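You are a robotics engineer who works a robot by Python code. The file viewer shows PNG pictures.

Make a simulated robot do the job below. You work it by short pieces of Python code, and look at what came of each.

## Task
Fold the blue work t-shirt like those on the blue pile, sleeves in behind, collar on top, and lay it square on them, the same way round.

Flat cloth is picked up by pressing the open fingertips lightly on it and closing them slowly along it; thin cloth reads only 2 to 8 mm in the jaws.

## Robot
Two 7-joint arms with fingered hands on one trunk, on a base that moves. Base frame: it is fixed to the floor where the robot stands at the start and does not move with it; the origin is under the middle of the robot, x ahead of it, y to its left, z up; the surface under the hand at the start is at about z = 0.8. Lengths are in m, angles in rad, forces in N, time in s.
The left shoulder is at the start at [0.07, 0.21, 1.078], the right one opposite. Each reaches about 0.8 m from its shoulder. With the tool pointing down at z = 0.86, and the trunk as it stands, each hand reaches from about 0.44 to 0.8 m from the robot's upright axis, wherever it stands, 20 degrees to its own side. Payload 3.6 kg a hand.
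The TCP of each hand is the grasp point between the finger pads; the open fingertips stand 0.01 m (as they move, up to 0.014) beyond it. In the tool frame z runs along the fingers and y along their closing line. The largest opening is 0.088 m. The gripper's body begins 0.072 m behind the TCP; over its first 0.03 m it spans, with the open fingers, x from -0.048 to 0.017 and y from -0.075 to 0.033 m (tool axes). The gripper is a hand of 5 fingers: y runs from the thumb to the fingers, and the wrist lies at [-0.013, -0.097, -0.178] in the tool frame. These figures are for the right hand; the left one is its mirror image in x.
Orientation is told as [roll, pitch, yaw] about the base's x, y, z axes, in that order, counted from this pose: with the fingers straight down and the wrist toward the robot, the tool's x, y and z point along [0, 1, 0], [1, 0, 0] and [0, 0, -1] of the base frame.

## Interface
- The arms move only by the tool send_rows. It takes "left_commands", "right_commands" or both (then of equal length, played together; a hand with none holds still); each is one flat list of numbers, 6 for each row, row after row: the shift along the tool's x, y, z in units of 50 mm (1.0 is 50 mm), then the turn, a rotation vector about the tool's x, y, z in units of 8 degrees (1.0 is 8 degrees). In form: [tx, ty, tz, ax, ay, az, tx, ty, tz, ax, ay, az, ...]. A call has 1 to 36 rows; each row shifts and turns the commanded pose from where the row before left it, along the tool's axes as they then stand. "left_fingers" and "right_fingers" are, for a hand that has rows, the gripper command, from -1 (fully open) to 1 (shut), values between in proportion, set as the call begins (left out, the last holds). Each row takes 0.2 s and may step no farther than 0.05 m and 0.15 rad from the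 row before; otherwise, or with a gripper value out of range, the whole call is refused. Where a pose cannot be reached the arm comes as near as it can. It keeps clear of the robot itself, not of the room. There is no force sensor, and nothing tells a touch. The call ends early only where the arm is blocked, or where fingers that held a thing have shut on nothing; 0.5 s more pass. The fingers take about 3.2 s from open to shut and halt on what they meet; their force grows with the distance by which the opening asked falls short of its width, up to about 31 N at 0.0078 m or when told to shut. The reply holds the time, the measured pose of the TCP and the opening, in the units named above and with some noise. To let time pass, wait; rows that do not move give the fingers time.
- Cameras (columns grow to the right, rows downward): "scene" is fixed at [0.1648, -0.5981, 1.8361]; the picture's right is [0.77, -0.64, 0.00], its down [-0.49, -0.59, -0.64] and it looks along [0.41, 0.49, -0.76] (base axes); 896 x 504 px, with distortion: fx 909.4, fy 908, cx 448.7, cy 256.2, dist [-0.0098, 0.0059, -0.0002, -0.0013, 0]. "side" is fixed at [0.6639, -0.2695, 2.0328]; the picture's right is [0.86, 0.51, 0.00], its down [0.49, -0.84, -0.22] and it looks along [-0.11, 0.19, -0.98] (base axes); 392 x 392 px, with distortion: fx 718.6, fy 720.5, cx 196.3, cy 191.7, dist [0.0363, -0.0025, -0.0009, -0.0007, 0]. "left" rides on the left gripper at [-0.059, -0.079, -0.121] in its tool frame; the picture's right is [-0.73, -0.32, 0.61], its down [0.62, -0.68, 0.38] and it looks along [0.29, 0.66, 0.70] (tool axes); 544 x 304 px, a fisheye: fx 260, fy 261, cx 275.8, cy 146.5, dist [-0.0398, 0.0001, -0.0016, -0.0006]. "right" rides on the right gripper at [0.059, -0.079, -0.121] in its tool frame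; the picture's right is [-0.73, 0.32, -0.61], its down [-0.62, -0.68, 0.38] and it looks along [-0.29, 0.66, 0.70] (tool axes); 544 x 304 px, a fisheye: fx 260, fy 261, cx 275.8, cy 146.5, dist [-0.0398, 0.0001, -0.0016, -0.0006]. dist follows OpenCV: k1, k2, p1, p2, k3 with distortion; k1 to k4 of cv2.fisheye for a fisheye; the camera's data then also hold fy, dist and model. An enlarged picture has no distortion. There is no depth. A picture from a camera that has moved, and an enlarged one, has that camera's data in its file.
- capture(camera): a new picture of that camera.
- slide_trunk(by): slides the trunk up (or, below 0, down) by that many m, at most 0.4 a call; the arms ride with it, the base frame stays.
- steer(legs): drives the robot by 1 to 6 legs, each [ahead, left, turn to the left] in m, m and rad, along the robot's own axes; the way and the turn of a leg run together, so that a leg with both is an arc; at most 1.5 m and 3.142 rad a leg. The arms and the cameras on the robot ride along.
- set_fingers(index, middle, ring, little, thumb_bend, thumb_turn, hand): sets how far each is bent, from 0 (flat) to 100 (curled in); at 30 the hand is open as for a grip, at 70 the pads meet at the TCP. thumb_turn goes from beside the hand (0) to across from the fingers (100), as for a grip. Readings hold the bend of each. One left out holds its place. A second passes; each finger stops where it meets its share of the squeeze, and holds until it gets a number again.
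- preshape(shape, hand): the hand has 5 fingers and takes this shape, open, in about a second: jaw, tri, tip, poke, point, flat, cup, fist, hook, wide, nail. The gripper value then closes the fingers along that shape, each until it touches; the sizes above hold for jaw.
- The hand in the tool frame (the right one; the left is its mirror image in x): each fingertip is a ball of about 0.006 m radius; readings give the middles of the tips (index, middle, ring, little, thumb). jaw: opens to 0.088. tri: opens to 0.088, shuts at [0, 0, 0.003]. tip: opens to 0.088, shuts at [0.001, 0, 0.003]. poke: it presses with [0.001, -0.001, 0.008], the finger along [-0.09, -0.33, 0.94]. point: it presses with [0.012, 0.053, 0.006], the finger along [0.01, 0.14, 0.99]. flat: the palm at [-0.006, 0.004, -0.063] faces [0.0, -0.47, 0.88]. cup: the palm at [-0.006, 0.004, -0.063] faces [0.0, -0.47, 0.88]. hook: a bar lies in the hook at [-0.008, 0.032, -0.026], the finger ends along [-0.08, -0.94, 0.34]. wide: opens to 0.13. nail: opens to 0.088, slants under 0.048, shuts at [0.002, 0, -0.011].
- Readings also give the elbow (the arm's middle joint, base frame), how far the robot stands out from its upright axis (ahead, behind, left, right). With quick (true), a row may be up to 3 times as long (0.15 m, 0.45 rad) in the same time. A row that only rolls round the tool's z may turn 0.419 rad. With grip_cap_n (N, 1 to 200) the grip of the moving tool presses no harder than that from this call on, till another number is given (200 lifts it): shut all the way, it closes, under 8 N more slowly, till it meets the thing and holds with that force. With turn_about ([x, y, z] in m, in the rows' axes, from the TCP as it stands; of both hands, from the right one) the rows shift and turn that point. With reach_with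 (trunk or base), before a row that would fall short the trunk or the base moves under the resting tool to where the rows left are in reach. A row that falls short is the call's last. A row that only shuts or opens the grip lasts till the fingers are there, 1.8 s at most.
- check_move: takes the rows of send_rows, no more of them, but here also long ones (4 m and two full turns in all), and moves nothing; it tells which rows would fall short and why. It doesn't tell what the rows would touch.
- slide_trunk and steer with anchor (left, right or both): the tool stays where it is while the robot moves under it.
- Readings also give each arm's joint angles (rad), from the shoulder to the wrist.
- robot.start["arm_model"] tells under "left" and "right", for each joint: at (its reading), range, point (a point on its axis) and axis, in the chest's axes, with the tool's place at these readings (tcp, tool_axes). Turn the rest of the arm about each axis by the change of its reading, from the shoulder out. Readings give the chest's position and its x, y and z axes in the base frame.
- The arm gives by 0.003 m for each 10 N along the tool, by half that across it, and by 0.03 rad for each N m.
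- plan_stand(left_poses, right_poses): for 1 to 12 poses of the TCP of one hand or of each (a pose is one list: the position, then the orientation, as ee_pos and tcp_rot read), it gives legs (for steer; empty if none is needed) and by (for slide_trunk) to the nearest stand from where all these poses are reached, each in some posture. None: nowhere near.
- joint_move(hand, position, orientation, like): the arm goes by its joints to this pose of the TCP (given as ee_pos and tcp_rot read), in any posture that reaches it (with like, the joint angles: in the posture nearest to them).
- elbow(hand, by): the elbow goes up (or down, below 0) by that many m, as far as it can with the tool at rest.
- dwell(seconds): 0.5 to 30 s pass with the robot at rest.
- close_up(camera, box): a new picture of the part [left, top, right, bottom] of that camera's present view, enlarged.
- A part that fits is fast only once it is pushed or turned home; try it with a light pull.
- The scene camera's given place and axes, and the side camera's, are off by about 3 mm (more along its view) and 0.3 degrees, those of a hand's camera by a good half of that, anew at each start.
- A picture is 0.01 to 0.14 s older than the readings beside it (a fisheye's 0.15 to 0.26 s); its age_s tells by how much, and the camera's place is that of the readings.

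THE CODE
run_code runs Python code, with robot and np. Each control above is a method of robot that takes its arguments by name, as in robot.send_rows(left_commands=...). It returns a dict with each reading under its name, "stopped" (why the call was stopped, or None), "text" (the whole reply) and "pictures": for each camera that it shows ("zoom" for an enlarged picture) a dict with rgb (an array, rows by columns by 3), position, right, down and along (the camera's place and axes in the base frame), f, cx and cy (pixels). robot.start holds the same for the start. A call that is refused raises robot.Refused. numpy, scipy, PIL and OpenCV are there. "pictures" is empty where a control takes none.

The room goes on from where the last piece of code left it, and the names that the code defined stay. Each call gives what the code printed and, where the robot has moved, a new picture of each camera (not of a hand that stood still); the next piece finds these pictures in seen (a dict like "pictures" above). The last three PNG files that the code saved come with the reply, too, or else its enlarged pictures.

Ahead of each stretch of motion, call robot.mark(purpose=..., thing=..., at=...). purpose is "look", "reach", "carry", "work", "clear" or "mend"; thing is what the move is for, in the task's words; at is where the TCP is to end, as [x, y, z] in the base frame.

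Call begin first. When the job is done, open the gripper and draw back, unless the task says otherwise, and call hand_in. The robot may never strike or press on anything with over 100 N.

Request:
begin()

```text
The code runs in /workdir/runs/start0.
time_s: 0.0
left_ee_pos: [0.5569, 0.1152, 1.0842]
left_tcp_rot: [0.002, 0.002, 0.002]
left_gripper_width: 0.0876
left_shape: jaw
left_bend: [30.0, 30.0, 30.0, 30.0, 30.0, 97.0]
left_fingertips: [[-0.0046, 0.0496, 0.0022], [0.009, 0.0507, 0.0025], [0.0223, 0.0504, -0.0001], [0.0357, 0.0479, -0.0161], [0.0, -0.0499, 0.0013]]
left_joint angles: [2.354, 0.572, -2.03, 1.707, 1.639, -1.176, 1.096]
left_elbow: [0.272, 0.355, 1.261]
right_ee_pos: [0.448, -0.3154, 1.0315]
right_tcp_rot: [0.002, 0.002, 0.0]
right_gripper_width: 0.0876
right_shape: jaw
right_bend: [30.0, 30.0, 30.0, 30.0, 30.0, 97.0]
right_fingertips: [[0.005, 0.0493, 0.0023], [-0.0098, 0.0505, 0.0033], [-0.0233, 0.0504, -0.0001], [-0.036, 0.0474, -0.0159], [-0.0002, -0.05, 0.0007]]
right_joint angles: [0.01, 2.084, 0.194, 2.175, 1.66, -0.937, 0.791]
right_elbow: [0.097, -0.475, 1.234]
trunk travel left (down, up): [-0.614, 0.326]
robot x, y, heading: [0.0005, 0.0012, -0.002]
stands out: [0.62, 0.27, 0.43, 0.55]
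chest position: [0.0025, -0.0008, 1.0781]
chest axes: [[1.0, 0.0, -0.0023], [0.0, 1.0, 0.0007], [0.0023, -0.0007, 1.0]]
at 0 s; pictures: scene, right, left, side
```

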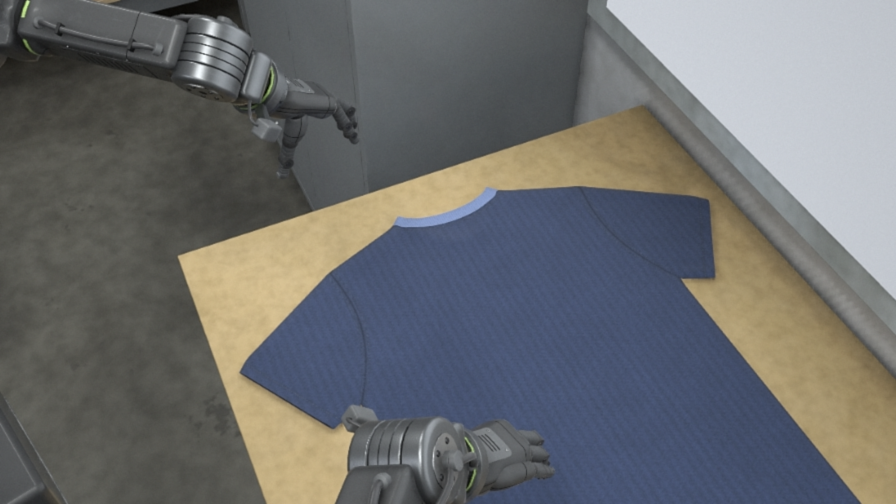

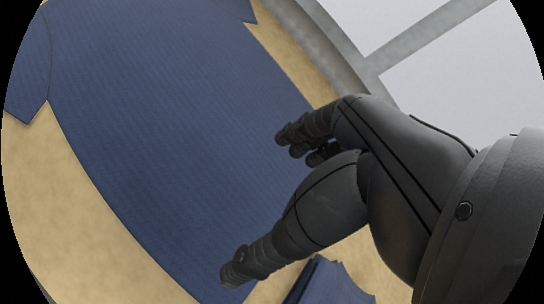

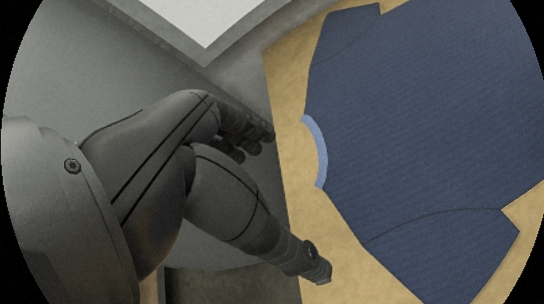

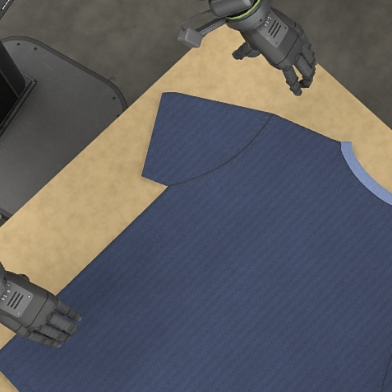

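```python
import json
s=robot.start
for k,v in s.items():
    if k=='pictures':
        for c,p in v.items():
            print(c,{kk:(vv if kk!='rgb' else vv.shape) for kk,vv in p.items()})
    else: print(k,v)
from PIL import Image
for c,p in s['pictures'].items():
    Image.fromarray(p['rgb']).save(f'start_{c}.png')
import os; print(os.getcwd(), os.listdir('.'))
```

```text
stopped None
text time_s: 0.0
left_ee_pos: [0.5569, 0.1152, 1.0842]
left_tcp_rot: [0.002, 0.002, 0.002]
left_gripper_width: 0.0876
left_shape: jaw
left_bend: [30.0, 30.0, 30.0, 30.0, 30.0, 97.0]
left_fingertips: [[-0.0046, 0.0496, 0.0022], [0.009, 0.0507, 0.0025], [0.0223, 0.0504, -0.0001], [0.0357, 0.0479, -0.0161], [0.0, -0.0499, 0.0013]]
left_joint angles: [2.354, 0.572, -2.03, 1.707, 1.639, -1.176, 1.096]
left_elbow: [0.272, 0.355, 1.261]
right_ee_pos: [0.448, -0.3154, 1.0315]
right_tcp_rot: [0.002, 0.002, 0.0]
right_gripper_width: 0.0876
right_shape: jaw
right_bend: [30.0, 30.0, 30.0, 30.0, 30.0, 97.0]
right_fingertips: [[0.005, 0.0493, 0.0023], [-0.0098, 0.0505, 0.0033], [-0.0233, 0.0504, -0.0001], [-0.036, 0.0474, -0.0159], [-0.0002, -0.05, 0.0007]]
right_joint angles: [0.01, 2.084, 0.194, 2.175, 1.66, -0.937, 0.791]
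right_elbow: [0.097, -0.475, 1.234]
trunk travel left (down, up): [-0.614, 0.326]
robot x, y, heading: [0.0005, 0.0012, -0.002]
stands out: [0.62, 0.27, 0.43, 0.55]
chest position: [0.0025, -0.0008, 1.0781]
chest axes: [[1.0, 0.0, -0.0023], [0.0, 1.0, 0.0007], [0.0023, -0.0007, 1.0]]
time_s 0.0
left_ee_pos [0.5569, 0.1152, 1.0842]
left_tcp_rot [0.002, 0.002, 0.002]
left_gripper_width 0.0876
left_shape jaw
left_bend [30.0, 30.0, 30.0, 30.0, 30.0, 97.0]
left_fingertips [[-0.0046, 0.0496, 0.0022], [0.009, 0.0507, 0.0025], [0.0223, 0.0504, -0.0001], [0.0357, 0.0479, -0.0161], [0.0, -0.0499, 0.0013]]
left_joint angles [2.354, 0.572, -2.03, 1.707, 1.639, -1.176, 1.096]
left_elbow [0.272, 0.355, 1.261]
right_ee_pos [0.448, -0.3154, 1.0315]
right_tcp_rot [0.002, 0.002, 0.0]
right_gripper_width 0.0876
right_shape jaw
right_bend [30.0, 30.0, 30.0, 30.0, 30.0, 97.0]
right_fingertips [[0.005, 0.0493, 0.0023], [-0.0098, 0.0505, 0.0033], [-0.0233, 0.0504, -0.0001], [-0.036, 0.0474, -0.0159], [-0.0002, -0.05, 0.0007]]
right_joint angles [0.01, 2.084, 0.194, 2.175, 1.66, -0.937, 0.791]
right_elbow [0.097, -0.475, 1.234]
trunk travel left (down, up) [-0.614, 0.326]
robot x, y, heading [0.0005, 0.0012, -0.002]
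stands out [0.62, 0.27, 0.43, 0.55]
chest position [0.0025, -0.0008, 1.0781]
chest axes [[1.0, 0.0, -0.0023], [0.0, 1.0, 0.0007], [0.0023, -0.0007, 1.0]]
scene {'position': array([ 0.1648, -0.5981,  1.8361]), 'right': array([ 0.7667, -0.642 ,  0.    ]), 'down': array([-0.491 , -0.5864, -0.6442]), 'along': array([ 0.4136,  0.4939, -0.7649]), 'f': 909.4, 'cx': 448.7, 'cy': 256.2, 'fy': 908.0, 'dist': array([-0.0098,  0.0059, -0.0002, -0.0013,  0.    ]), 'model': 'radial', 'age_s': 0.071, 'rgb': (504, 896, 3)}
right {'position': array([ 0.3693, -0.2569,  1.1522]), 'right': array([ 0.324 , -0.7268,  0.6056]), 'down': array([-0.6815, -0.6233, -0.3834]), 'along': array([ 0.6562, -0.2884, -0.6973]), 'f': 260.0, 'cx': 275.8, 'cy': 146.5, 'fy': 261.0, 'dist': array([-0.0398,  0.0001, -0.0016, -0.0006]), 'model': 'fisheye', 'age_s': 0.23, 'rgb': (304, 544, 3)}
left {'position': array([0.4785, 0.0556, 1.2045]), 'right': array([-0.3222, -0.7256, -0.608 ]), 'down': array([-0.6833,  0.6228, -0.3812]), 'along': array([ 0.6552,  0.2926, -0.6964]), 'f': 260.0, 'cx': 275.8, 'cy': 146.5, 'fy': 261.0, 'dist': array([-0.0398,  0.0001, -0.0016, -0.0006]), 'model': 'fisheye', 'age_s': 0.192, 'rgb': (304, 544, 3)}
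side {'position': array([ 0.6639, -0.2695,  2.0328]), 'right': array([0.8626, 0.5059, 0.    ]), 'down': array([ 0.4935, -0.8413, -0.2207]), 'along': array([-0.1116,  0.1903, -0.9754]), 'f': 718.6, 'cx': 196.3, 'cy': 191.7, 'fy': 720.5, 'dist': array([ 0.0363, -0.0025, -0.0009, -0.0007,  0.    ]), 'model': 'radial', 'age_s': 0.1, 'rgb': (392, 392, 3)}
arm_model {'left': {'at': [2.35497, 0.57247, -2.03017, 1.70728, 1.63921, -1.17688, 1.09554], 'range': [[-1.15192, 2.96706], [-0.40143, 2.56563], [-2.56563, 2.56563], [0.03491, 2.51327], [-2.86234, 2.86234], [-1.41372, 1.41372], [-3.00197, 3.00197]], 'point': [[0.0676, 0.1431, 0.0002], [0.0676, 0.2111, 0.0001], [0.1222, 0.261, 0.0549], [0.2688, 0.3555, 0.1835], [0.3416, 0.2917, 0.1961], [0.4545, 0.1292, 0.1861], [0.4877, 0.1293, 0.1423]], 'axis': [[0.0, -1.0, 0.0007], [-0.7079, 0.0005, 0.7063], [-0.5937, -0.5422, -0.5946], [0.4649, 0.3721, -0.8034], [-0.5699, 0.8202, 0.0501], [-0.7078, -0.459, -0.537], [-0.6043, -0.0005, 0.7968]], 'slides': [False, False, False, False, False, False, False], 'tcp': [0.5519, 0.1167, 0.0086], 'tool_axes': [[-0.0015, 1.0, -0.0006], [1.0, 0.0015, 0.0031], [0.0031, -0.0005, -1.0]]}, 'right': {'at': [0.01117, 2.0841, 0.1946, 2.17468, 1.65946, -0.93689, 0.79116], 'range': [[-1.15192, 2.96706], [-0.40143, 2.56563], [-2.56563, 2.56563], [0.03491, 2.51327], [-2.86234, 2.86234], [-1.41372, 1.41372], [-3.00197, 3.00197]], 'point': [[0.0676, -0.1416, 0.0004], [0.0676, -0.2095, 0.0005], [0.0669, -0.2896, 0.0457], [0.094, -0.4739, 0.1565], [0.1855, -0.4398, 0.1592], [0.3458, -0.3264, 0.1335], [0.379, -0.3264, 0.0897]], 'axis': [[0.0, -1.0, 0.0007], [-0.9999, 0.0, -0.0134], [-0.0066, -0.8708, 0.4916], [-0.2048, 0.4824, 0.8517], [0.8095, 0.5727, -0.1298], [0.5663, -0.703, 0.4302], [0.6045, -0.0006, -0.7966]],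 'slides': [False, False, False, False, False, False, False], 'tcp': [0.4433, -0.3139, -0.044], 'tool_axes': [[0.0003, 1.0, -0.0005], [1.0, -0.0003, 0.0034], [0.0034, -0.0005, -1.0]]}}
/workdir/runs/start0 ['start_scene.png', 'start_side.png', 'now.json', '.link', '.new', '.mark', '.shown', 'start_right.png', 'printed.txt', 'start_left.png', 'pics']
at 0 s; pictures: start_right.png, start_left.png, start_side.png
```

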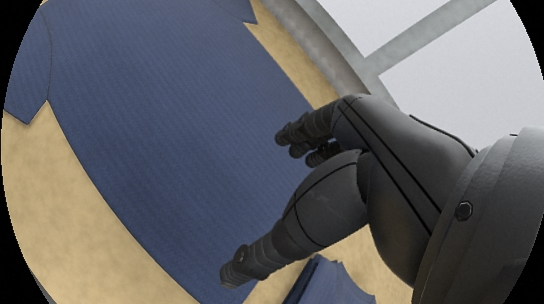

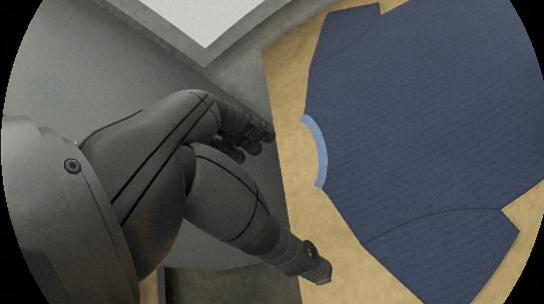

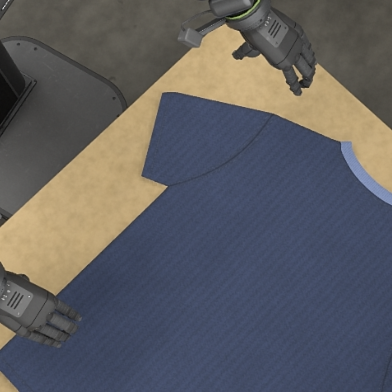

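```python
import cv2
from PIL import Image, ImageDraw
def proj(p,P):
    P=np.asarray(P,float); d=P-np.asarray(p['position'])
    x=d@np.asarray(p['right']); y=d@np.asarray(p['down']); z=d@np.asarray(p['along'])
    f=p['f']; fy=p.get('fy',f); dist=p.get('dist',None); m=p.get('model',None)
    if m=='fisheye':
        r=np.hypot(x,y); th=np.arctan2(r,z)
        k=dist; td=th*(1+k[0]*th**2+k[1]*th**4+k[2]*th**6+k[3]*th**8)
        s=td/np.maximum(r,1e-9)
        u=f*x*s+p['cx']; v=fy*y*s+p['cy']
        bad=th>1.35
    else:
        zz=np.where(z>1e-6,z,1e-6); a=x/zz; b=y/zz
        if dist is not None and len(dist)==5:
            k1,k2,p1,p2,k3=dist; r2=a*a+b*b
            rad=1+k1*r2+k2*r2**2+k3*r2**3
            a,b=a*rad+2*p1*a*b+p2*(r2+2*a*a), b*rad+p1*(r2+2*b*b)+2*p2*a*b
        u=f*a+p['cx']; v=fy*b+p['cy']; bad=(z<=1e-6)|((x*x+y*y)>4*zz*zz)
    return np.stack([np.where(bad,-1e4,u),np.where(bad,-1e4,v)],-1)
def ray(p,uv):
    uv=np.asarray(uv,float).reshape(-1,1,2)
    f=p['f']; fy=p.get('fy',f)
    K=np.array([[f,0,p['cx']],[0,fy,p['cy']],[0,0,1.]])
    m=p.get('model',None); dist=p.get('dist',None)
    if m=='fisheye':
        a=(uv[:,0,0]-p['cx'])/f; b=(uv[:,0,1]-p['cy'])/fy; td=np.hypot(a,b); th=td.copy(); k=dist
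        for i in range(30):
            th=td/(1+k[0]*th**2+k[1]*th**4+k[2]*th**6+k[3]*th**8)
        s=np.sin(th)/np.maximum(td,1e-9); d=np.stack([a*s,b*s,np.cos(th)],-1)
    else:
        n=cv2.undistortPoints(uv,K,np.asarray(dist) if dist is not None and len(dist) else None)[:,0]
        d=np.c_[n,np.ones(len(n))]
    R=np.stack([p['right'],p['down'],p['along']])
    d=d@R
    return d/np.linalg.norm(d,axis=1,keepdims=True)
def hit(p,uv,z=0.8):
    d=ray(p,uv); o=np.asarray(p['position']); t=(z-o[2])/d[:,2]
    return o+d*t[:,None]
def tri(obs):
    A=np.zeros((3,3)); b=np.zeros(3); L=[]
    for p,uv in obs:
        d=ray(p,uv)[0]; o=np.asarray(p['position']); M=np.eye(3)-np.outer(d,d); A+=M; b+=M@o; L.append((M,o))
    X=np.linalg.solve(A,b)
    return X,[float(np.linalg.norm(M@(X-o))) for M,o in L]
def ortho(p,xr=(0.2,1.3),yr=(-0.9,0.4),z=0.8,res=0.0015,grid=0.1,name=None):
    # picture up = +x, picture left = +y
    xs=np.arange(xr[1],xr[0],-res); ys=np.arange(yr[1],yr[0],-res)
    X,Y=np.meshgrid(xs,ys,indexing='ij')
    uv=proj(p,np.stack([X,Y,np.full_like(X,z)],-1)).astype(np.float32)
    im=cv2.remap(np.ascontiguousarray(p['rgb']),uv[...,0],uv[...,1],cv2.INTER_CUBIC)
    raw=im.copy()
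    if grid:
        for x in np.arange(np.ceil(xr[0]/grid)*grid,xr[1],grid):
            r=int(round((xr[1]-x)/res)); ov=im.copy(); cv2.line(ov,(0,r),(im.shape[1],r),(255,255,255),1); im=cv2.addWeighted(im,0.75,ov,0.25,0); cv2.putText(im,f'{x:.2f}',(2,r-2),0,0.4,(255,80,80),1)
        for y in np.arange(np.ceil(yr[0]/grid)*grid,yr[1],grid):
            c=int(round((yr[1]-y)/res)); ov=im.copy(); cv2.line(ov,(c,0),(c,im.shape[0]),(255,255,255),1); im=cv2.addWeighted(im,0.75,ov,0.25,0); cv2.putText(im,f'{y:.2f}',(c+2,12),0,0.4,(255,80,80),1)
    if name: Image.fromarray(im).save(name)
    return raw
P0=robot.start['pictures']
ortho(P0['scene'],name='o_scene.png'); ortho(P0['right'],name='o_right.png'); ortho(P0['side'],name='o_side.png');
```

```text
at 0 s; pictures: o_scene.png, o_right.png, o_side.png
```

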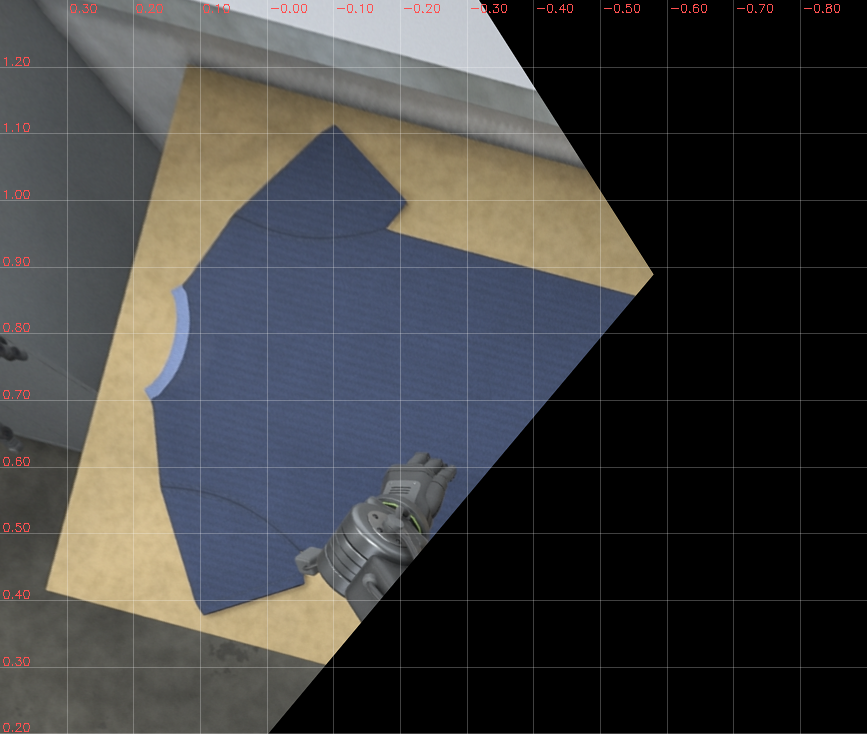

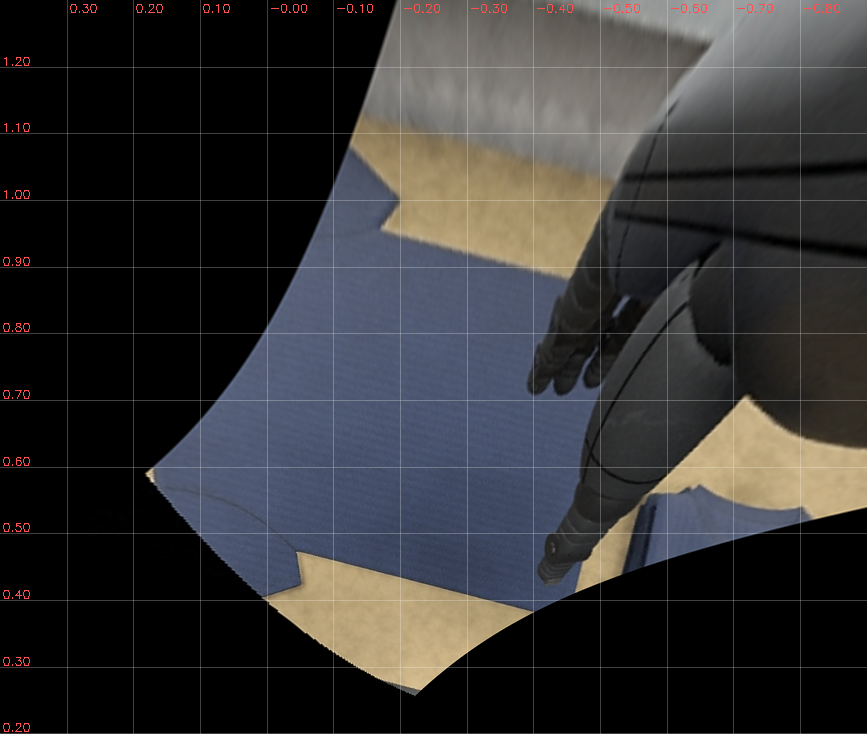

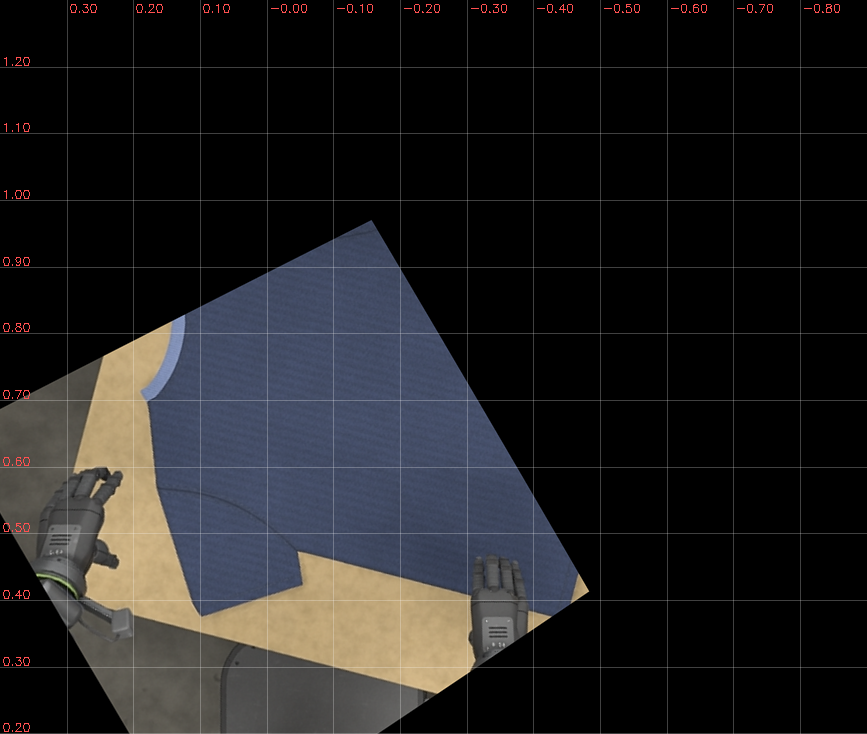

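```python
r=robot.close_up(camera='right',box=[250,220,400,304]); z1=r['pictures']['zoom']
print({k:(v if k!='rgb' else v.shape) for k,v in z1.items()})
r=robot.close_up(camera='scene',box=[370,150,530,260]); z2=r['pictures']['zoom']
r=robot.close_up(camera='scene',box=[220,260,400,450]); z3=r['pictures']['zoom']
print(r['text'])
```

```text
{'position': array([ 0.3693, -0.2569,  1.1522]), 'right': array([ 0.324 , -0.7268,  0.6056]), 'down': array([-0.6815, -0.6233, -0.3834]), 'along': array([ 0.6562, -0.2884, -0.6973]), 'f': 733.0, 'cx': 85.0, 'cy': -125.0, 'age_s': 0.23, 'rgb': (544, 544, 3)}
2.66 times; it has an f, cx and cy of its own
at 0 s; pictures: 002_zoom.png, 003_zoom.png, 004_zoom.png
```

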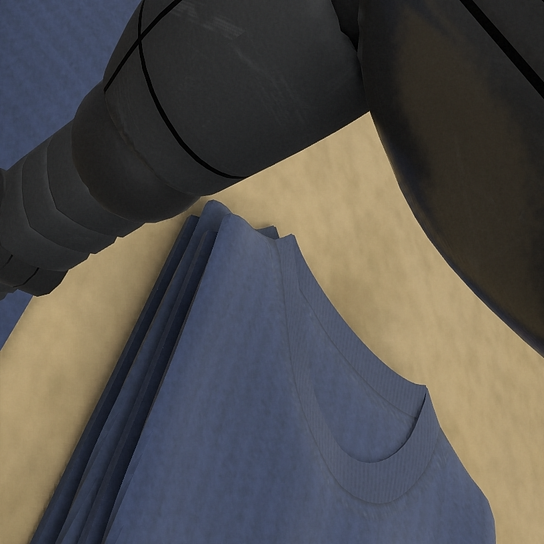

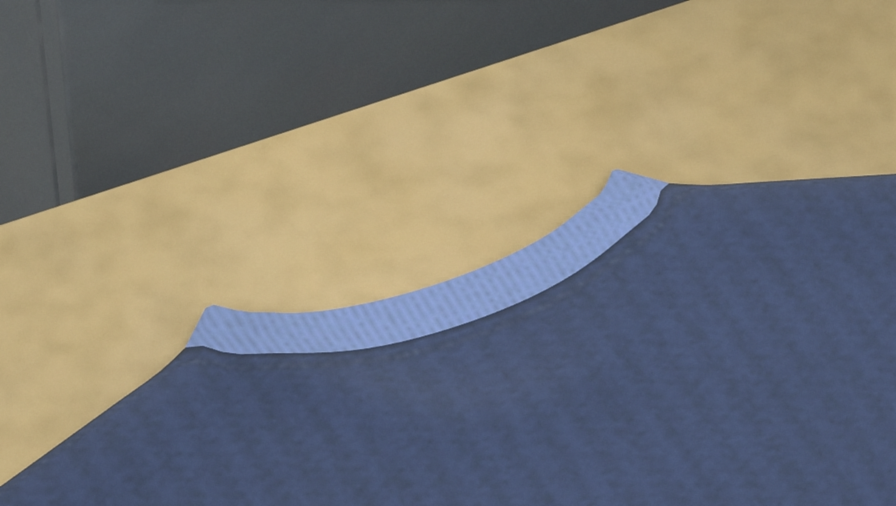

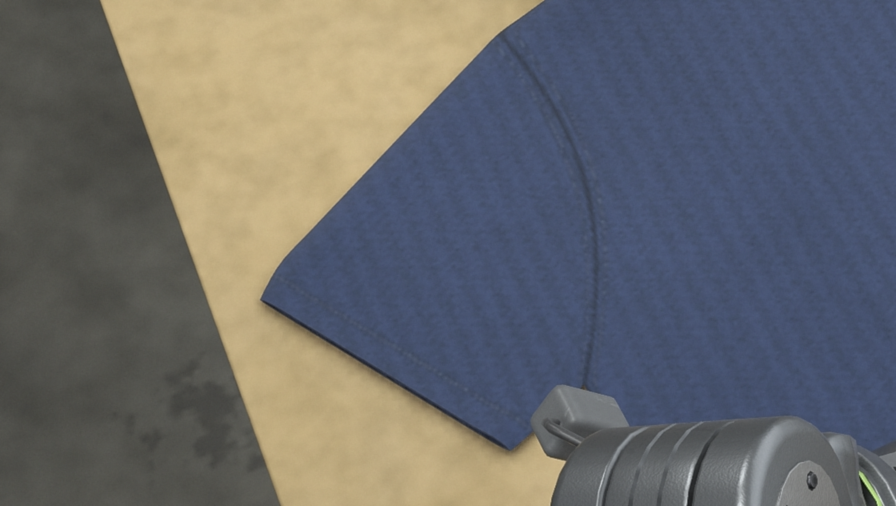

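```python
r=robot.close_up(camera='right',box=[170,240,470,304]); z1=r['pictures']['zoom']
print({k:(v if k!='rgb' else v.shape) for k,v in z1.items()},r['text'])
Image.fromarray(z1['rgb']).save('zz.png')
ortho(z1,xr=(0.0,0.9),yr=(-1.3,-0.2),z=0.83,name='o_z1.png');
```

```text
{'position': array([ 0.3693, -0.2569,  1.1522]), 'right': array([ 0.324 , -0.7268,  0.6056]), 'down': array([-0.6815, -0.6233, -0.3834]), 'along': array([ 0.6562, -0.2884, -0.6973]), 'f': 313.8, 'cx': 161.5, 'cy': 57.6, 'age_s': 0.23, 'rgb': (544, 544, 3)} 1.21 times; it has an f, cx and cy of its own
at 0 s; pictures: zz.png, o_z1.png
```

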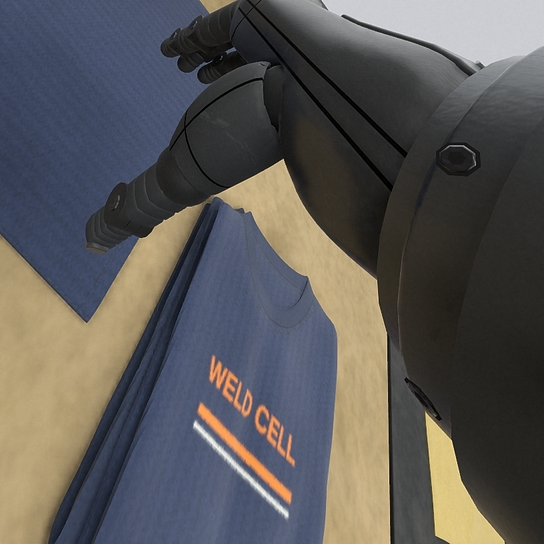

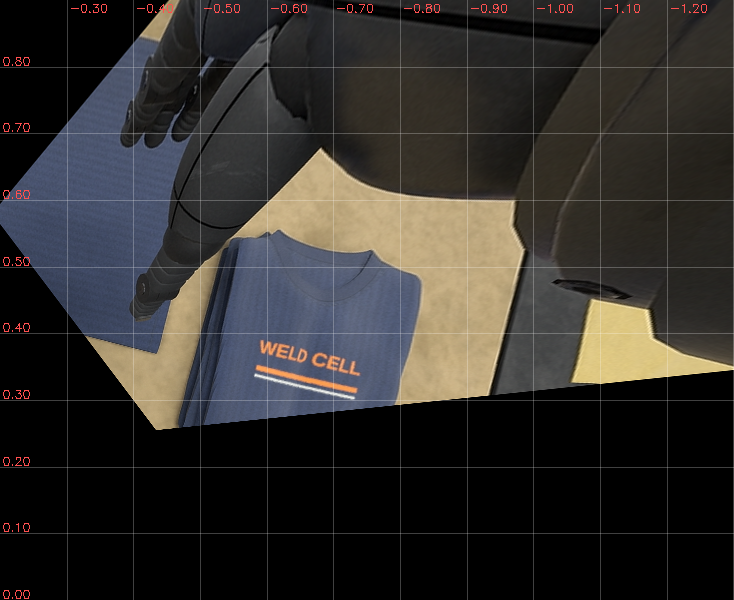

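```python
r=robot.close_up(camera='right',box=[120,280,520,304]); z4=r['pictures']['zoom']
print({k:(v if k!='rgb' else v.shape) for k,v in z4.items()},r['text'])
Image.fromarray(z4['rgb']).save('zz.png')
ortho(z4,xr=(0.0,0.9),yr=(-1.3,-0.2),z=0.83,name='o_z1.png');
```

```text
{'position': array([ 0.3693, -0.2569,  1.1522]), 'right': array([ 0.324 , -0.7268,  0.6056]), 'down': array([-0.6815, -0.6233, -0.3834]), 'along': array([ 0.6562, -0.2884, -0.6973]), 'f': 181.7, 'cx': 154.2, 'cy': 154.2, 'age_s': 0.23, 'rgb': (544, 544, 3)} 0.70 times; it has an f, cx and cy of its own
at 0 s; pictures: zz.png, o_z1.png
```

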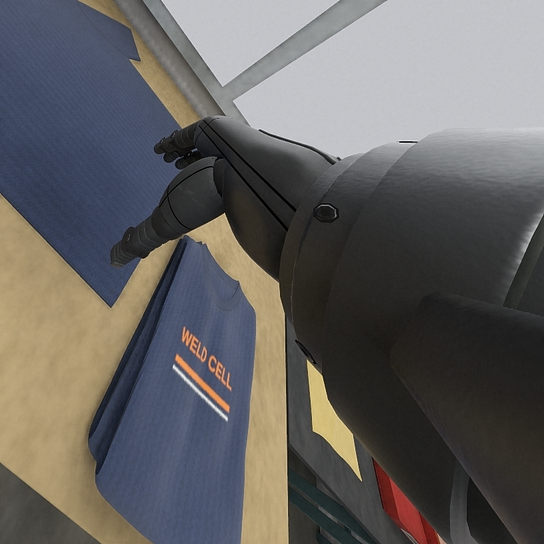

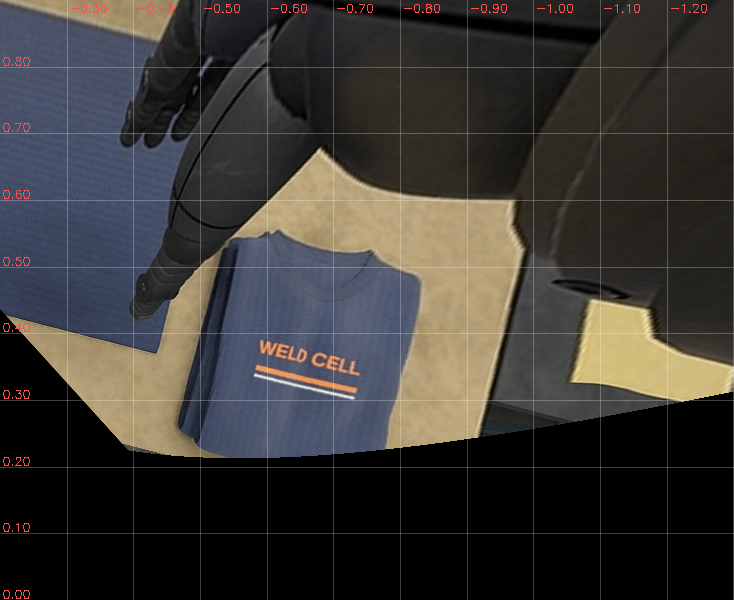

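```python
r=robot.close_up(camera='side',box=[0,0,260,260]); zs=r['pictures']['zoom']; print(r['text'])
r=robot.close_up(camera='left',box=[60,280,480,304]); zl=r['pictures']['zoom']; print(r['text'])
r=robot.close_up(camera='right',box=[10,200,330,304]); zr=r['pictures']['zoom']; print(r['text'])
pts={'sleeveN_top':[('scene',(240,373)),('side',(163,93))],
'sleeveN_bot':[('scene',(333,428)),('side',(142,176)),('right',(27,125)),('left',(520,232))],
'armpitN':[('side',(168,186)),('right',(47,99)),('left',(502,209))],
'shoulderN':[('scene',(331,273)),('side',(272,114)),('left',(363,245))],
'collarN':[('scene',(397,218)),('side',(351,142)),('left',(322,187))],
'armpitF':[('scene',(682,279)),('right',(243,22)),('left',(381,14))],
}
for k,o in pts.items():
    X,e=tri([(P0[c],uv) for c,uv in o]); print(k,X.round(4),np.round(e,4))
```

```text
1.51 times; it has an f, cx and cy of its own
0.73 times; it has an f, cx and cy of its own
0.87 times; it has an f, cx and cy of its own
sleeveN_top [0.3782 0.0984 0.7949] [0.0017 0.0017]
sleeveN_bot [ 0.4247 -0.0551  0.8035] [0.0019 0.0022 0.003  0.0015]
armpitN [ 0.4745 -0.0482  0.8069] [0.002  0.0022 0.002 ]
shoulderN [0.5709 0.1609 0.7998] [0.0036 0.0036 0.0012]
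collarN [0.7144 0.1851 0.7935] [0.0022 0.0057 0.0069]
armpitF [ 0.9621 -0.1759  0.7986] [0.0047 0.0049 0.0034]
at 0 s; pictures: 007_zoom.png, 008_zoom.png, 009_zoom.png
```

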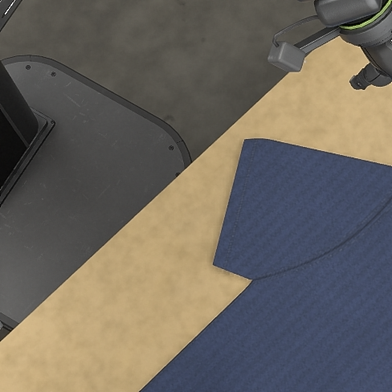

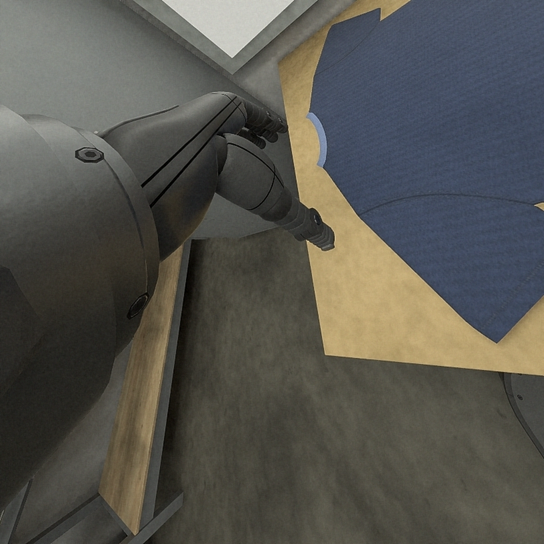

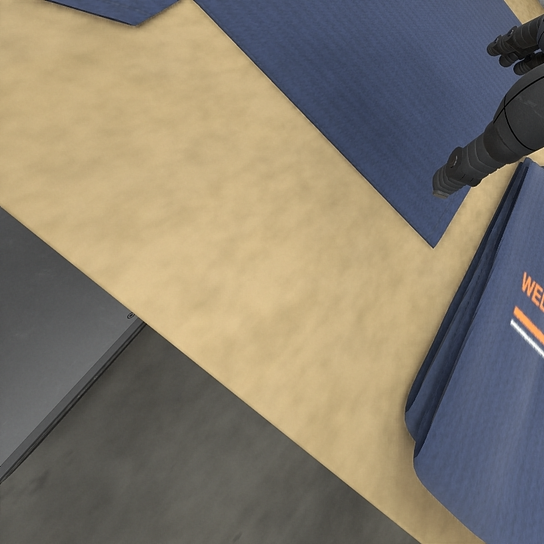

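```python
e=[hit(P0['scene'],(178,256))[0],hit(P0['scene'],(265,503))[0],hit(P0['side'],(0,222))[0],hit(P0['side'],(196,42))[0],hit(zr,(420,543))[0],hit(zr,(0,208))[0]]
print(np.round(e,4))
e=np.array(e); A=np.polyfit(e[:,1],e[:,0],1); print(A,np.degrees(np.arctan(A[0])))
TH=-np.arctan(A[0])   # table frame heading in base frame
Rt=np.array([[np.cos(TH),-np.sin(TH),0],[np.sin(TH),np.cos(TH),0],[0,0,1]])
def T(p): return np.asarray(p)@Rt      # base -> table frame (X away from robot, Y left)
def B(p): return np.asarray(p)@Rt.T
print(T(e).round(4))
for k,o in pts.items():
    print(k,[T(hit(P0[c],uv,0.802)[0])[:2].round(3) for c,uv in o])
for k,uv in dict(collarF=(491,188),shoulderF=(581,187),slF_top=(709,199),slF_bot=(715,278),sideF=(861,503),tabFL=(645,106)).items():
    print(k,T(hit(P0['scene'],uv,0.802)[0]).round(3))
print('hemN',T(hit(zr,(433,248),0.802)[0]).round(3), T(hit(z4,(110,308),0.802)[0]).round(3))
for z in (0.15,0.2,0.25,0.3,0.35):
    print(z,'base',hit(zs,(190,160),z).round(3),hit(zs,(60,62),z).round(3),'col',hit(zs,(55,122),z).round(3),hit(zs,(0,215),z).round(3), 'r',hit(zr,(145,325),z).round(3),hit(zr,(0,485),z).round(3))
def orthoT(p,xr=(0.2,1.25),yr=(-0.95,0.55),z=0.8,res=0.0015,grid=0.1,name=None):
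    q=dict(p)
    for k in ('position','right','down','along'): q[k]=T(p[k])
    return ortho(q,xr,yr,z,res,grid,name)
import inspect
def proj(p,P):
    P=np.asarray(P,float); d=P-np.asarray(p['position'])
    x=d@np.asarray(p['right']); y=d@np.asarray(p['down']); z=d@np.asarray(p['along'])
    f=p['f']; fy=p.get('fy',f); dist=p.get('dist',None); m=p.get('model',None)
    if m=='fisheye':
        r=np.hypot(x,y); th=np.arctan2(r,z)
        k=dist; td=th*(1+k[0]*th**2+k[1]*th**4+k[2]*th**6+k[3]*th**8)
        s=td/np.maximum(r,1e-9)
        u=f*x*s+p['cx']; v=fy*y*s+p['cy']; bad=th>1.35
    else:
        zz=np.where(z>1e-6,z,1e-6); a=x/zz; b=y/zz; bad=(z<=1e-6)
        if dist is not None and len(dist)==5:
            k1,k2,p1,p2,k3=dist; r2=a*a+b*b; bad=bad|(r2>2)
            rad=1+k1*r2+k2*r2**2+k3*r2**3
            a,b=a*rad+2*p1*a*b+p2*(r2+2*a*a), b*rad+p1*(r2+2*b*b)+2*p2*a*b
        u=f*a+p['cx']; v=fy*b+p['cy']
    return np.clip(np.stack([np.where(bad,-1e4,u),np.where(bad,-1e4,v)],-1),-1e4,1e4)
orthoT(P0['scene'],name='a.png'); orthoT(z4,z=0.835,name='b.png');
```

```text
[[ 0.4162  0.33    0.8   ]
 [ 0.3028 -0.0867  0.8   ]
 [ 0.2561 -0.2479  0.8   ]
 [ 0.3798  0.2139  0.8   ]
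 [ 0.1828 -0.5489  0.8   ]
 [ 0.2921 -0.1234  0.8   ]]
[0.26493488 0.32540501] 14.838740485730588
[[ 0.3178  0.4256  0.8   ]
 [ 0.3149 -0.0062  0.8   ]
 [ 0.311  -0.1741  0.8   ]
 [ 0.3123  0.304   0.8   ]
 [ 0.3173 -0.4838  0.8   ]
 [ 0.314  -0.0445  0.8   ]]
sleeveN_top [array([0.342, 0.186]), array([0.341, 0.191])]
sleeveN_bot [array([0.425, 0.054]), array([0.426, 0.058]), array([0.422, 0.058]), array([0.425, 0.054])]
armpitN [array([0.471, 0.077]), array([0.47 , 0.077]), array([0.473, 0.072])]
shoulderN [array([0.512, 0.297]), array([0.508, 0.303]), array([0.511, 0.302])]
collarN [array([0.643, 0.356]), array([0.643, 0.365]), array([0.637, 0.351])]
armpitF [array([0.972, 0.069]), array([0.967, 0.078]), array([0.976, 0.076])]
collarF [0.803 0.353 0.802]
shoulderF [0.934 0.294 0.802]
slF_top [1.103 0.186 0.802]
slF_bot [1.016 0.05  0.802]
sideF [ 0.969 -0.315  0.802]
tabFL [1.134 0.417 0.802]
hemN [ 0.473 -0.339  0.802] [ 0.472 -0.339  0.802]
0.15 base [[0.16  0.208 0.15 ]] [[-0.15   0.249  0.15 ]] col [[-0.093  0.145  0.15 ]] [[-0.081 -0.055  0.15 ]] r [[ 0.06  -0.223  0.15 ]] [[-0.119 -0.222  0.15 ]]
0.2 base [[0.174 0.195 0.2  ]] [[-0.128  0.235  0.2  ]] col [[-0.073  0.134  0.2  ]] [[-0.061 -0.061  0.2  ]] r [[ 0.075 -0.225  0.2  ]] [[-0.094 -0.224  0.2  ]]
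0.25 base [[0.187 0.182 0.25 ]] [[-0.107  0.221  0.25 ]] col [[-0.052  0.123  0.25 ]] [[-0.041 -0.066  0.25 ]] r [[ 0.091 -0.227  0.25 ]] [[-0.07  -0.226  0.25 ]]
0.3 base [[0.2  0.17 0.3 ]] [[-0.085  0.208  0.3  ]] col [[-0.032  0.112  0.3  ]] [[-0.021 -0.072  0.3  ]] r [[ 0.106 -0.228  0.3  ]] [[-0.046 -0.227  0.3  ]]
0.35 base [[0.214 0.157 0.35 ]] [[-0.063  0.194  0.35 ]] col [[-0.012  0.101  0.35 ]] [[-0.001 -0.078  0.35 ]] r [[ 0.121 -0.23   0.35 ]] [[-0.021 -0.229  0.35 ]]
at 0 s; pictures: a.png, b.png
```

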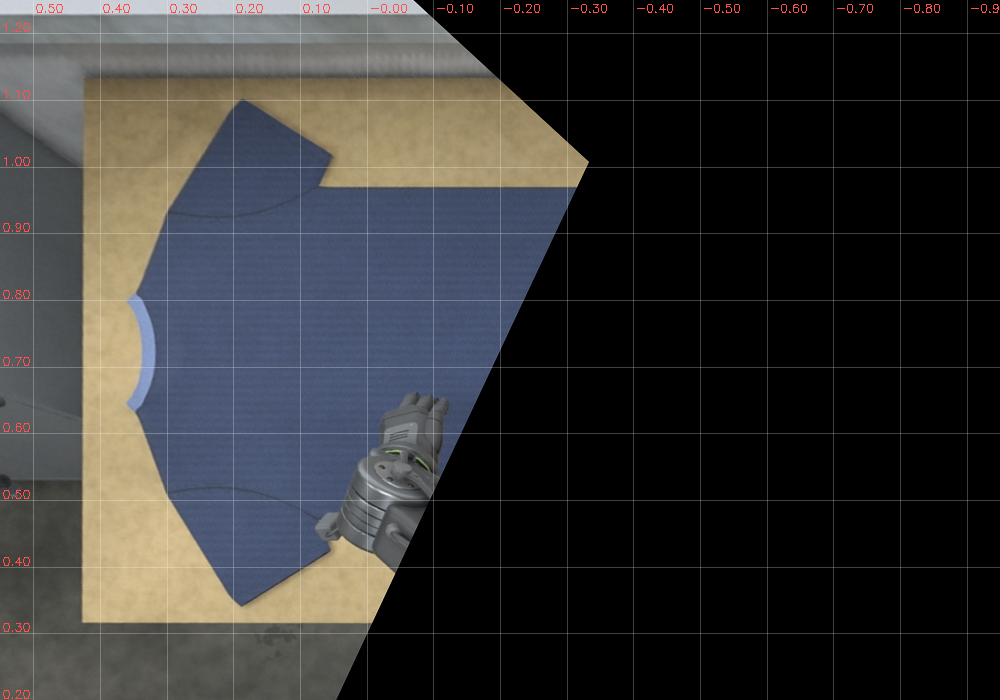

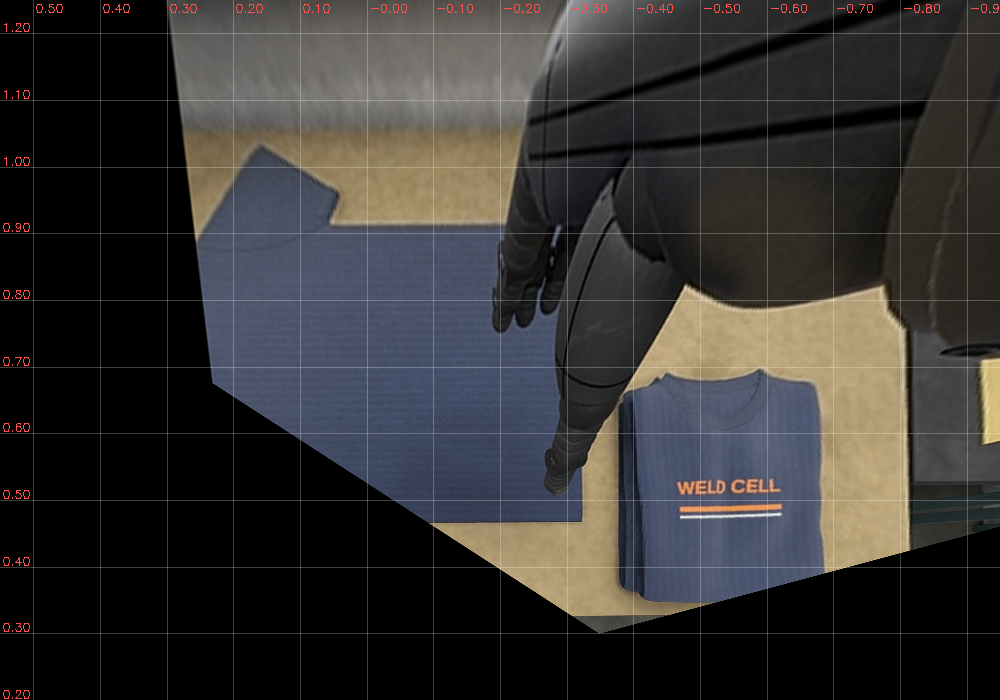

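```python
from scipy.spatial.transform import Rotation as Rot, Slerp
from scipy.optimize import least_squares
AM=robot.start['arm_model']
R0=np.array([[0,1,0],[1,0,0],[0,0,-1.]])
def rpy2R(o): return Rot.from_euler('xyz',o).as_matrix()@R0
def R2rpy(R): return Rot.from_matrix(R@R0.T).as_euler('xyz')
def rodr(a,t):
    K=np.array([[0,-a[2],a[1]],[a[2],0,-a[0]],[-a[1],a[0],0]]); return np.eye(3)+np.sin(t)*K+(1-np.cos(t))*K@K
ARM={h:dict(at=np.array(m['at']),rg=np.array(m['range']),pt=np.array(m['point']),ax=np.array(m['axis'])/np.linalg.norm(m['axis'],axis=1,keepdims=True),tcp=np.array(m['tcp']),R=Rot.from_matrix(np.array(m['tool_axes']).T).as_matrix()) for h,m in AM.items()}
def fk(h,q,full=False):
    m=ARM[h]; R=np.eye(3); t=np.zeros(3); J=[]; Ax=[]
    for i in range(7):
        J.append(R@m['pt'][i]+t); Ax.append(R@m['ax'][i])
        Ri=rodr(m['ax'][i],q[i]-m['at'][i]); ti=m['pt'][i]-Ri@m['pt'][i]
        t=R@ti+t; R=R@Ri
    p=R@m['tcp']+t; Rr=R@m['R']
    return (p,Rr,np.array(J),np.array(Ax)) if full else (p,Rr)
def ik(h,p,R,q0=None,mar=0.05,it=80):
    m=ARM[h]; q=np.array(m['at'] if q0 is None else q0,float); lo=m['rg'][:,0]+mar; hi=m['rg'][:,1]-mar; lo=lo.copy(); lo[3]=0.3
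    mid=(lo+hi)/2
    for k in range(it):
        pp,RR,J,Ax=fk(h,q,True)
        e=np.r_[p-pp,0.3*Rot.from_matrix(R@RR.T).as_rotvec()]
        if np.linalg.norm(e)<2e-4: break
        Jm=np.r_[np.cross(Ax,pp-J).T,0.3*Ax.T]
        w=np.ones(7)
        for _ in range(3):
            Jw=Jm*w; dq=w*(Jw.T@np.linalg.solve(Jw@Jw.T+1e-4*np.eye(6),e))
            bad=((q>=hi-1e-6)&(dq>0))|((q<=lo+1e-6)&(dq<0))
            if not bad.any(): break
            w[bad]=0
        s=min(1,0.3/max(np.abs(dq).max(),1e-9)); q=np.clip(q+s*dq,lo,hi)
    return q,np.linalg.norm(e)
def ori(yaw=0,pitch=0,roll=0):
    # degrees; pitch>0: fingers point forward; roll>0 about the closing line
    return Rot.from_euler('xyz',np.radians([roll,-pitch,yaw])).as_matrix()@R0
print(ori(0,20)[:,2], ori(0,0,20)[:,2])
for cz in (1.0,1.078,1.2,1.3):
  for pit in (-30,-15,0,15,30):
    ok=[];q=None
    for x in list(np.arange(0.55,0.95,0.01)):
        q,e=ik('left',np.array([x,0.23,0.81-cz]),ori(0,pit),q)
        if e>1e-3: break
        ok.append(x)
    q=None
    for x in list(np.arange(0.55,0.1,-0.01)):
        q,e=ik('left',np.array([x,0.23,0.81-cz]),ori(0,pit),q)
        if e>1e-3: break
        ok.append(x)
    print(cz,pit,(round(min(ok),2),round(max(ok),2)) if ok else None)
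```

```text
[ 0.34202014  0.         -0.93969262] [ 0.          0.34202014 -0.93969262]
1.0 -30 (np.float64(0.32), np.float64(0.66))
1.0 -15 (np.float64(0.37), np.float64(0.71))
1.0 0 (np.float64(0.42), np.float64(0.76))
1.0 15 (np.float64(0.46), np.float64(0.8))
1.0 30 (np.float64(0.48), np.float64(0.83))
1.078 -30 (np.float64(0.31), np.float64(0.65))
1.078 -15 (np.float64(0.36), np.float64(0.71))
1.078 0 (np.float64(0.4), np.float64(0.75))
1.078 15 (np.float64(0.43), np.float64(0.79))
1.078 30 (np.float64(0.44), np.float64(0.81))
1.2 -30 (np.float64(0.23), np.float64(0.63))
1.2 -15 (np.float64(0.28), np.float64(0.68))
1.2 0 (np.float64(0.3), np.float64(0.72))
1.2 15 (np.float64(0.27), np.float64(0.75))
1.2 30 (np.float64(0.1), np.float64(0.76))
1.3 -30 (np.float64(0.1), np.float64(0.58))
1.3 -15 (np.float64(0.1), np.float64(0.63))
1.3 0 (np.float64(0.1), np.float64(0.67))
1.3 15 (np.float64(0.1), np.float64(0.69))
1.3 30 (np.float64(0.1), np.float64(0.7))
at 0 s; pictures: none, as the robot has not moved
```

```python
from scipy.interpolate import PchipInterpolator, CubicSpline
ST={'last':robot.start}
CMD={}
def meas(h,r=None):
    r=r or ST['last']; return T(r[h+'_ee_pos']), Rt.T@rpy2R(r[h+'_tcp_rot'])
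def sync(hs=('left','right')):
    for h in hs: CMD[h]=meas(h)
def angs(R):
    e=np.degrees(R2rpy(R)); return np.array([e[2],-e[1],e[0]])  # yaw,pitch,roll
def show(r=None):
    r=r or ST['last']
    b=r['robot x, y, heading']; print('t',r['time_s'],'stopped',r['stopped'],'base',T([b[0],b[1],0])[:2].round(4),'hd',round(np.degrees(b[2]-TH),2),'chest z',r['chest position'][2])
    for h in ('left','right'):
        p,R=meas(h,r); print(' ',h,p.round(4),angs(R).round(1),'w',r[h+'_gripper_width'],'err',((p-CMD[h][0])*1000).round(1) if h in CMD else '', 'q',r[h+'_joint angles'],'elb',T(r[h+'_elbow']).round(2))
def rows(h,poses):
    p,R=CMD[h]; out=[]
    for p2,R2 in poses:
        out+=list(R.T@(np.asarray(p2)-p)/0.05)+list(Rot.from_matrix(R.T@R2).as_rotvec()/np.radians(8)); p,R=np.asarray(p2),R2
    return [float(x) for x in out]
def path(h,keys,n,ease=True,ts=None):
    # keys: [X,Y,Z,yaw,pitch,roll] in the table frame; smooth curve from the commanded pose
    K=np.array([np.r_[CMD[h][0],angs(CMD[h][1])]]+[list(k) for k in keys],float)
    if ts is None:
        d=np.linalg.norm(np.diff(K[:,:3],axis=0),axis=1)+0.002*np.linalg.norm(np.diff(K[:,3:],axis=0),axis=1)+1e-6
        s=np.r_[0,np.cumsum(d)]/d.sum()
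    else: s=np.r_[0,ts]
    f=PchipInterpolator(s,K,axis=0); u=np.arange(1,n+1)/n
    if ease: u=0.5*u+0.5*(0.5-0.5*np.cos(np.pi*u))
    return [(k[:3],ori(*k[3:])) for k in f(u)]
def chk(L=None,Rr=None):
    kw={}
    if L: kw['left_commands']=rows('left',L)
    if Rr: kw['right_commands']=rows('right',Rr)
    r=robot.check_move(**kw); print(r['text']); return r
def go(L=None,Rr=None,lf=None,rf=None,quiet=False,**kw):
    if L: kw['left_commands']=rows('left',L)
    if Rr: kw['right_commands']=rows('right',Rr)
    if lf is not None: kw['left_fingers']=lf
    if rf is not None: kw['right_fingers']=rf
    r=robot.send_rows(**kw); ST['last']=r
    if L: CMD['left']=(np.asarray(L[-1][0]),L[-1][1])
    if Rr: CMD['right']=(np.asarray(Rr[-1][0]),Rr[-1][1])
    if not quiet: show(r)
    if r['stopped']: print(r['text'])
    return r
def leg_to(X,Y,hd=0):
    b=ST['last']['robot x, y, heading']; tgt=B([X,Y,0])[:2]-np.array(b[:2]); c,s=np.cos(b[2]),np.sin(b[2])
    d=np.array([c*tgt[0]+s*tgt[1],-s*tgt[0]+c*tgt[1]]); a=TH+np.radians(hd)-b[2]
    if abs(a)>1e-4:
        V=np.array([[np.sin(a),-(1-np.cos(a))],[1-np.cos(a),np.sin(a)]])/a; d=np.linalg.solve(V,d)
    return [float(d[0]),float(d[1]),float(a)]
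def drive(X,Y,hd=0,**kw):
    r=robot.steer(legs=[leg_to(X,Y,hd)],**kw); ST['last']=r; sync(); show(r)
    if r['stopped']: print(r['text'])
    return r
def mark(purpose,thing,at): robot.mark(purpose=purpose,thing=thing,at=[float(x) for x in B(at)])
sync(); print(leg_to(-0.08,-0.07))
mark('reach','near sleeve and hem of the blue work t-shirt',[0.38,0.17,0.81])
r=drive(-0.08,-0.07); print(r['text'])
```

```text
[-0.08889424888957335, -0.06059325808425908, -0.2569848783249814]
t 2.0 stopped None base [-0.0796 -0.0704] hd -0.12 chest z 1.0781
  left [0.4782 0.044  1.0837] [ 0.1 -0.2  0.1] w 0.0876 err [0. 0. 0.] q [2.354, 0.572, -2.03, 1.705, 1.641, -1.178, 1.094] elb [0.19 0.28 1.26]
  right [ 0.3692 -0.3864  1.0315] [-0.1 -0.2  0.1] w 0.0876 err [0. 0. 0.] q [0.009, 2.086, 0.195, 2.173, 1.662, -0.937, 0.791] elb [ 0.02 -0.55  1.23]
time_s: 2.0
left_ee_pos: [0.4735, -0.0799, 1.0837]
left_tcp_rot: [0.002, 0.004, -0.258]
left_gripper_width: 0.0876
left_shape: jaw
left_bend: [30.0, 30.0, 30.0, 30.0, 30.0, 97.0]
left_fingertips: [[-0.0046, 0.0496, 0.0022], [0.009, 0.0507, 0.0025], [0.0223, 0.0504, -0.0001], [0.0357, 0.0479, -0.0161], [0.0, -0.0499, 0.0013]]
left_joint angles: [2.354, 0.572, -2.03, 1.705, 1.641, -1.178, 1.094]
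left_elbow: [0.259, 0.224, 1.261]
right_ee_pos: [0.2579, -0.4681, 1.0315]
right_tcp_rot: [0.002, 0.003, -0.26]
right_gripper_width: 0.0876
right_shape: jaw
right_bend: [30.0, 30.0, 30.0, 30.0, 30.0, 97.0]
right_fingertips: [[0.005, 0.0493, 0.0023], [-0.0098, 0.0505, 0.0033], [-0.0233, 0.0504, -0.0001], [-0.036, 0.0474, -0.0159], [-0.0002, -0.05, 0.0007]]
right_joint angles: [0.009, 2.086, 0.195, 2.173, 1.662, -0.937, 0.791]
right_elbow: [-0.123, -0.532, 1.234]
trunk travel left (down, up): [-0.614, 0.326]
robot x, y, heading: [-0.095, -0.0477, -0.261]
stands out: [0.62, 0.27, 0.43, 0.55]
chest position: [-0.0923, -0.05, 1.0781]
chest axes: [[0.9666, -0.2563, -0.0028], [0.2563, 0.9666, 0.0004], [0.0026, -0.0011, 1.0]]
at 2 s; pictures: scene, right, left, side
```

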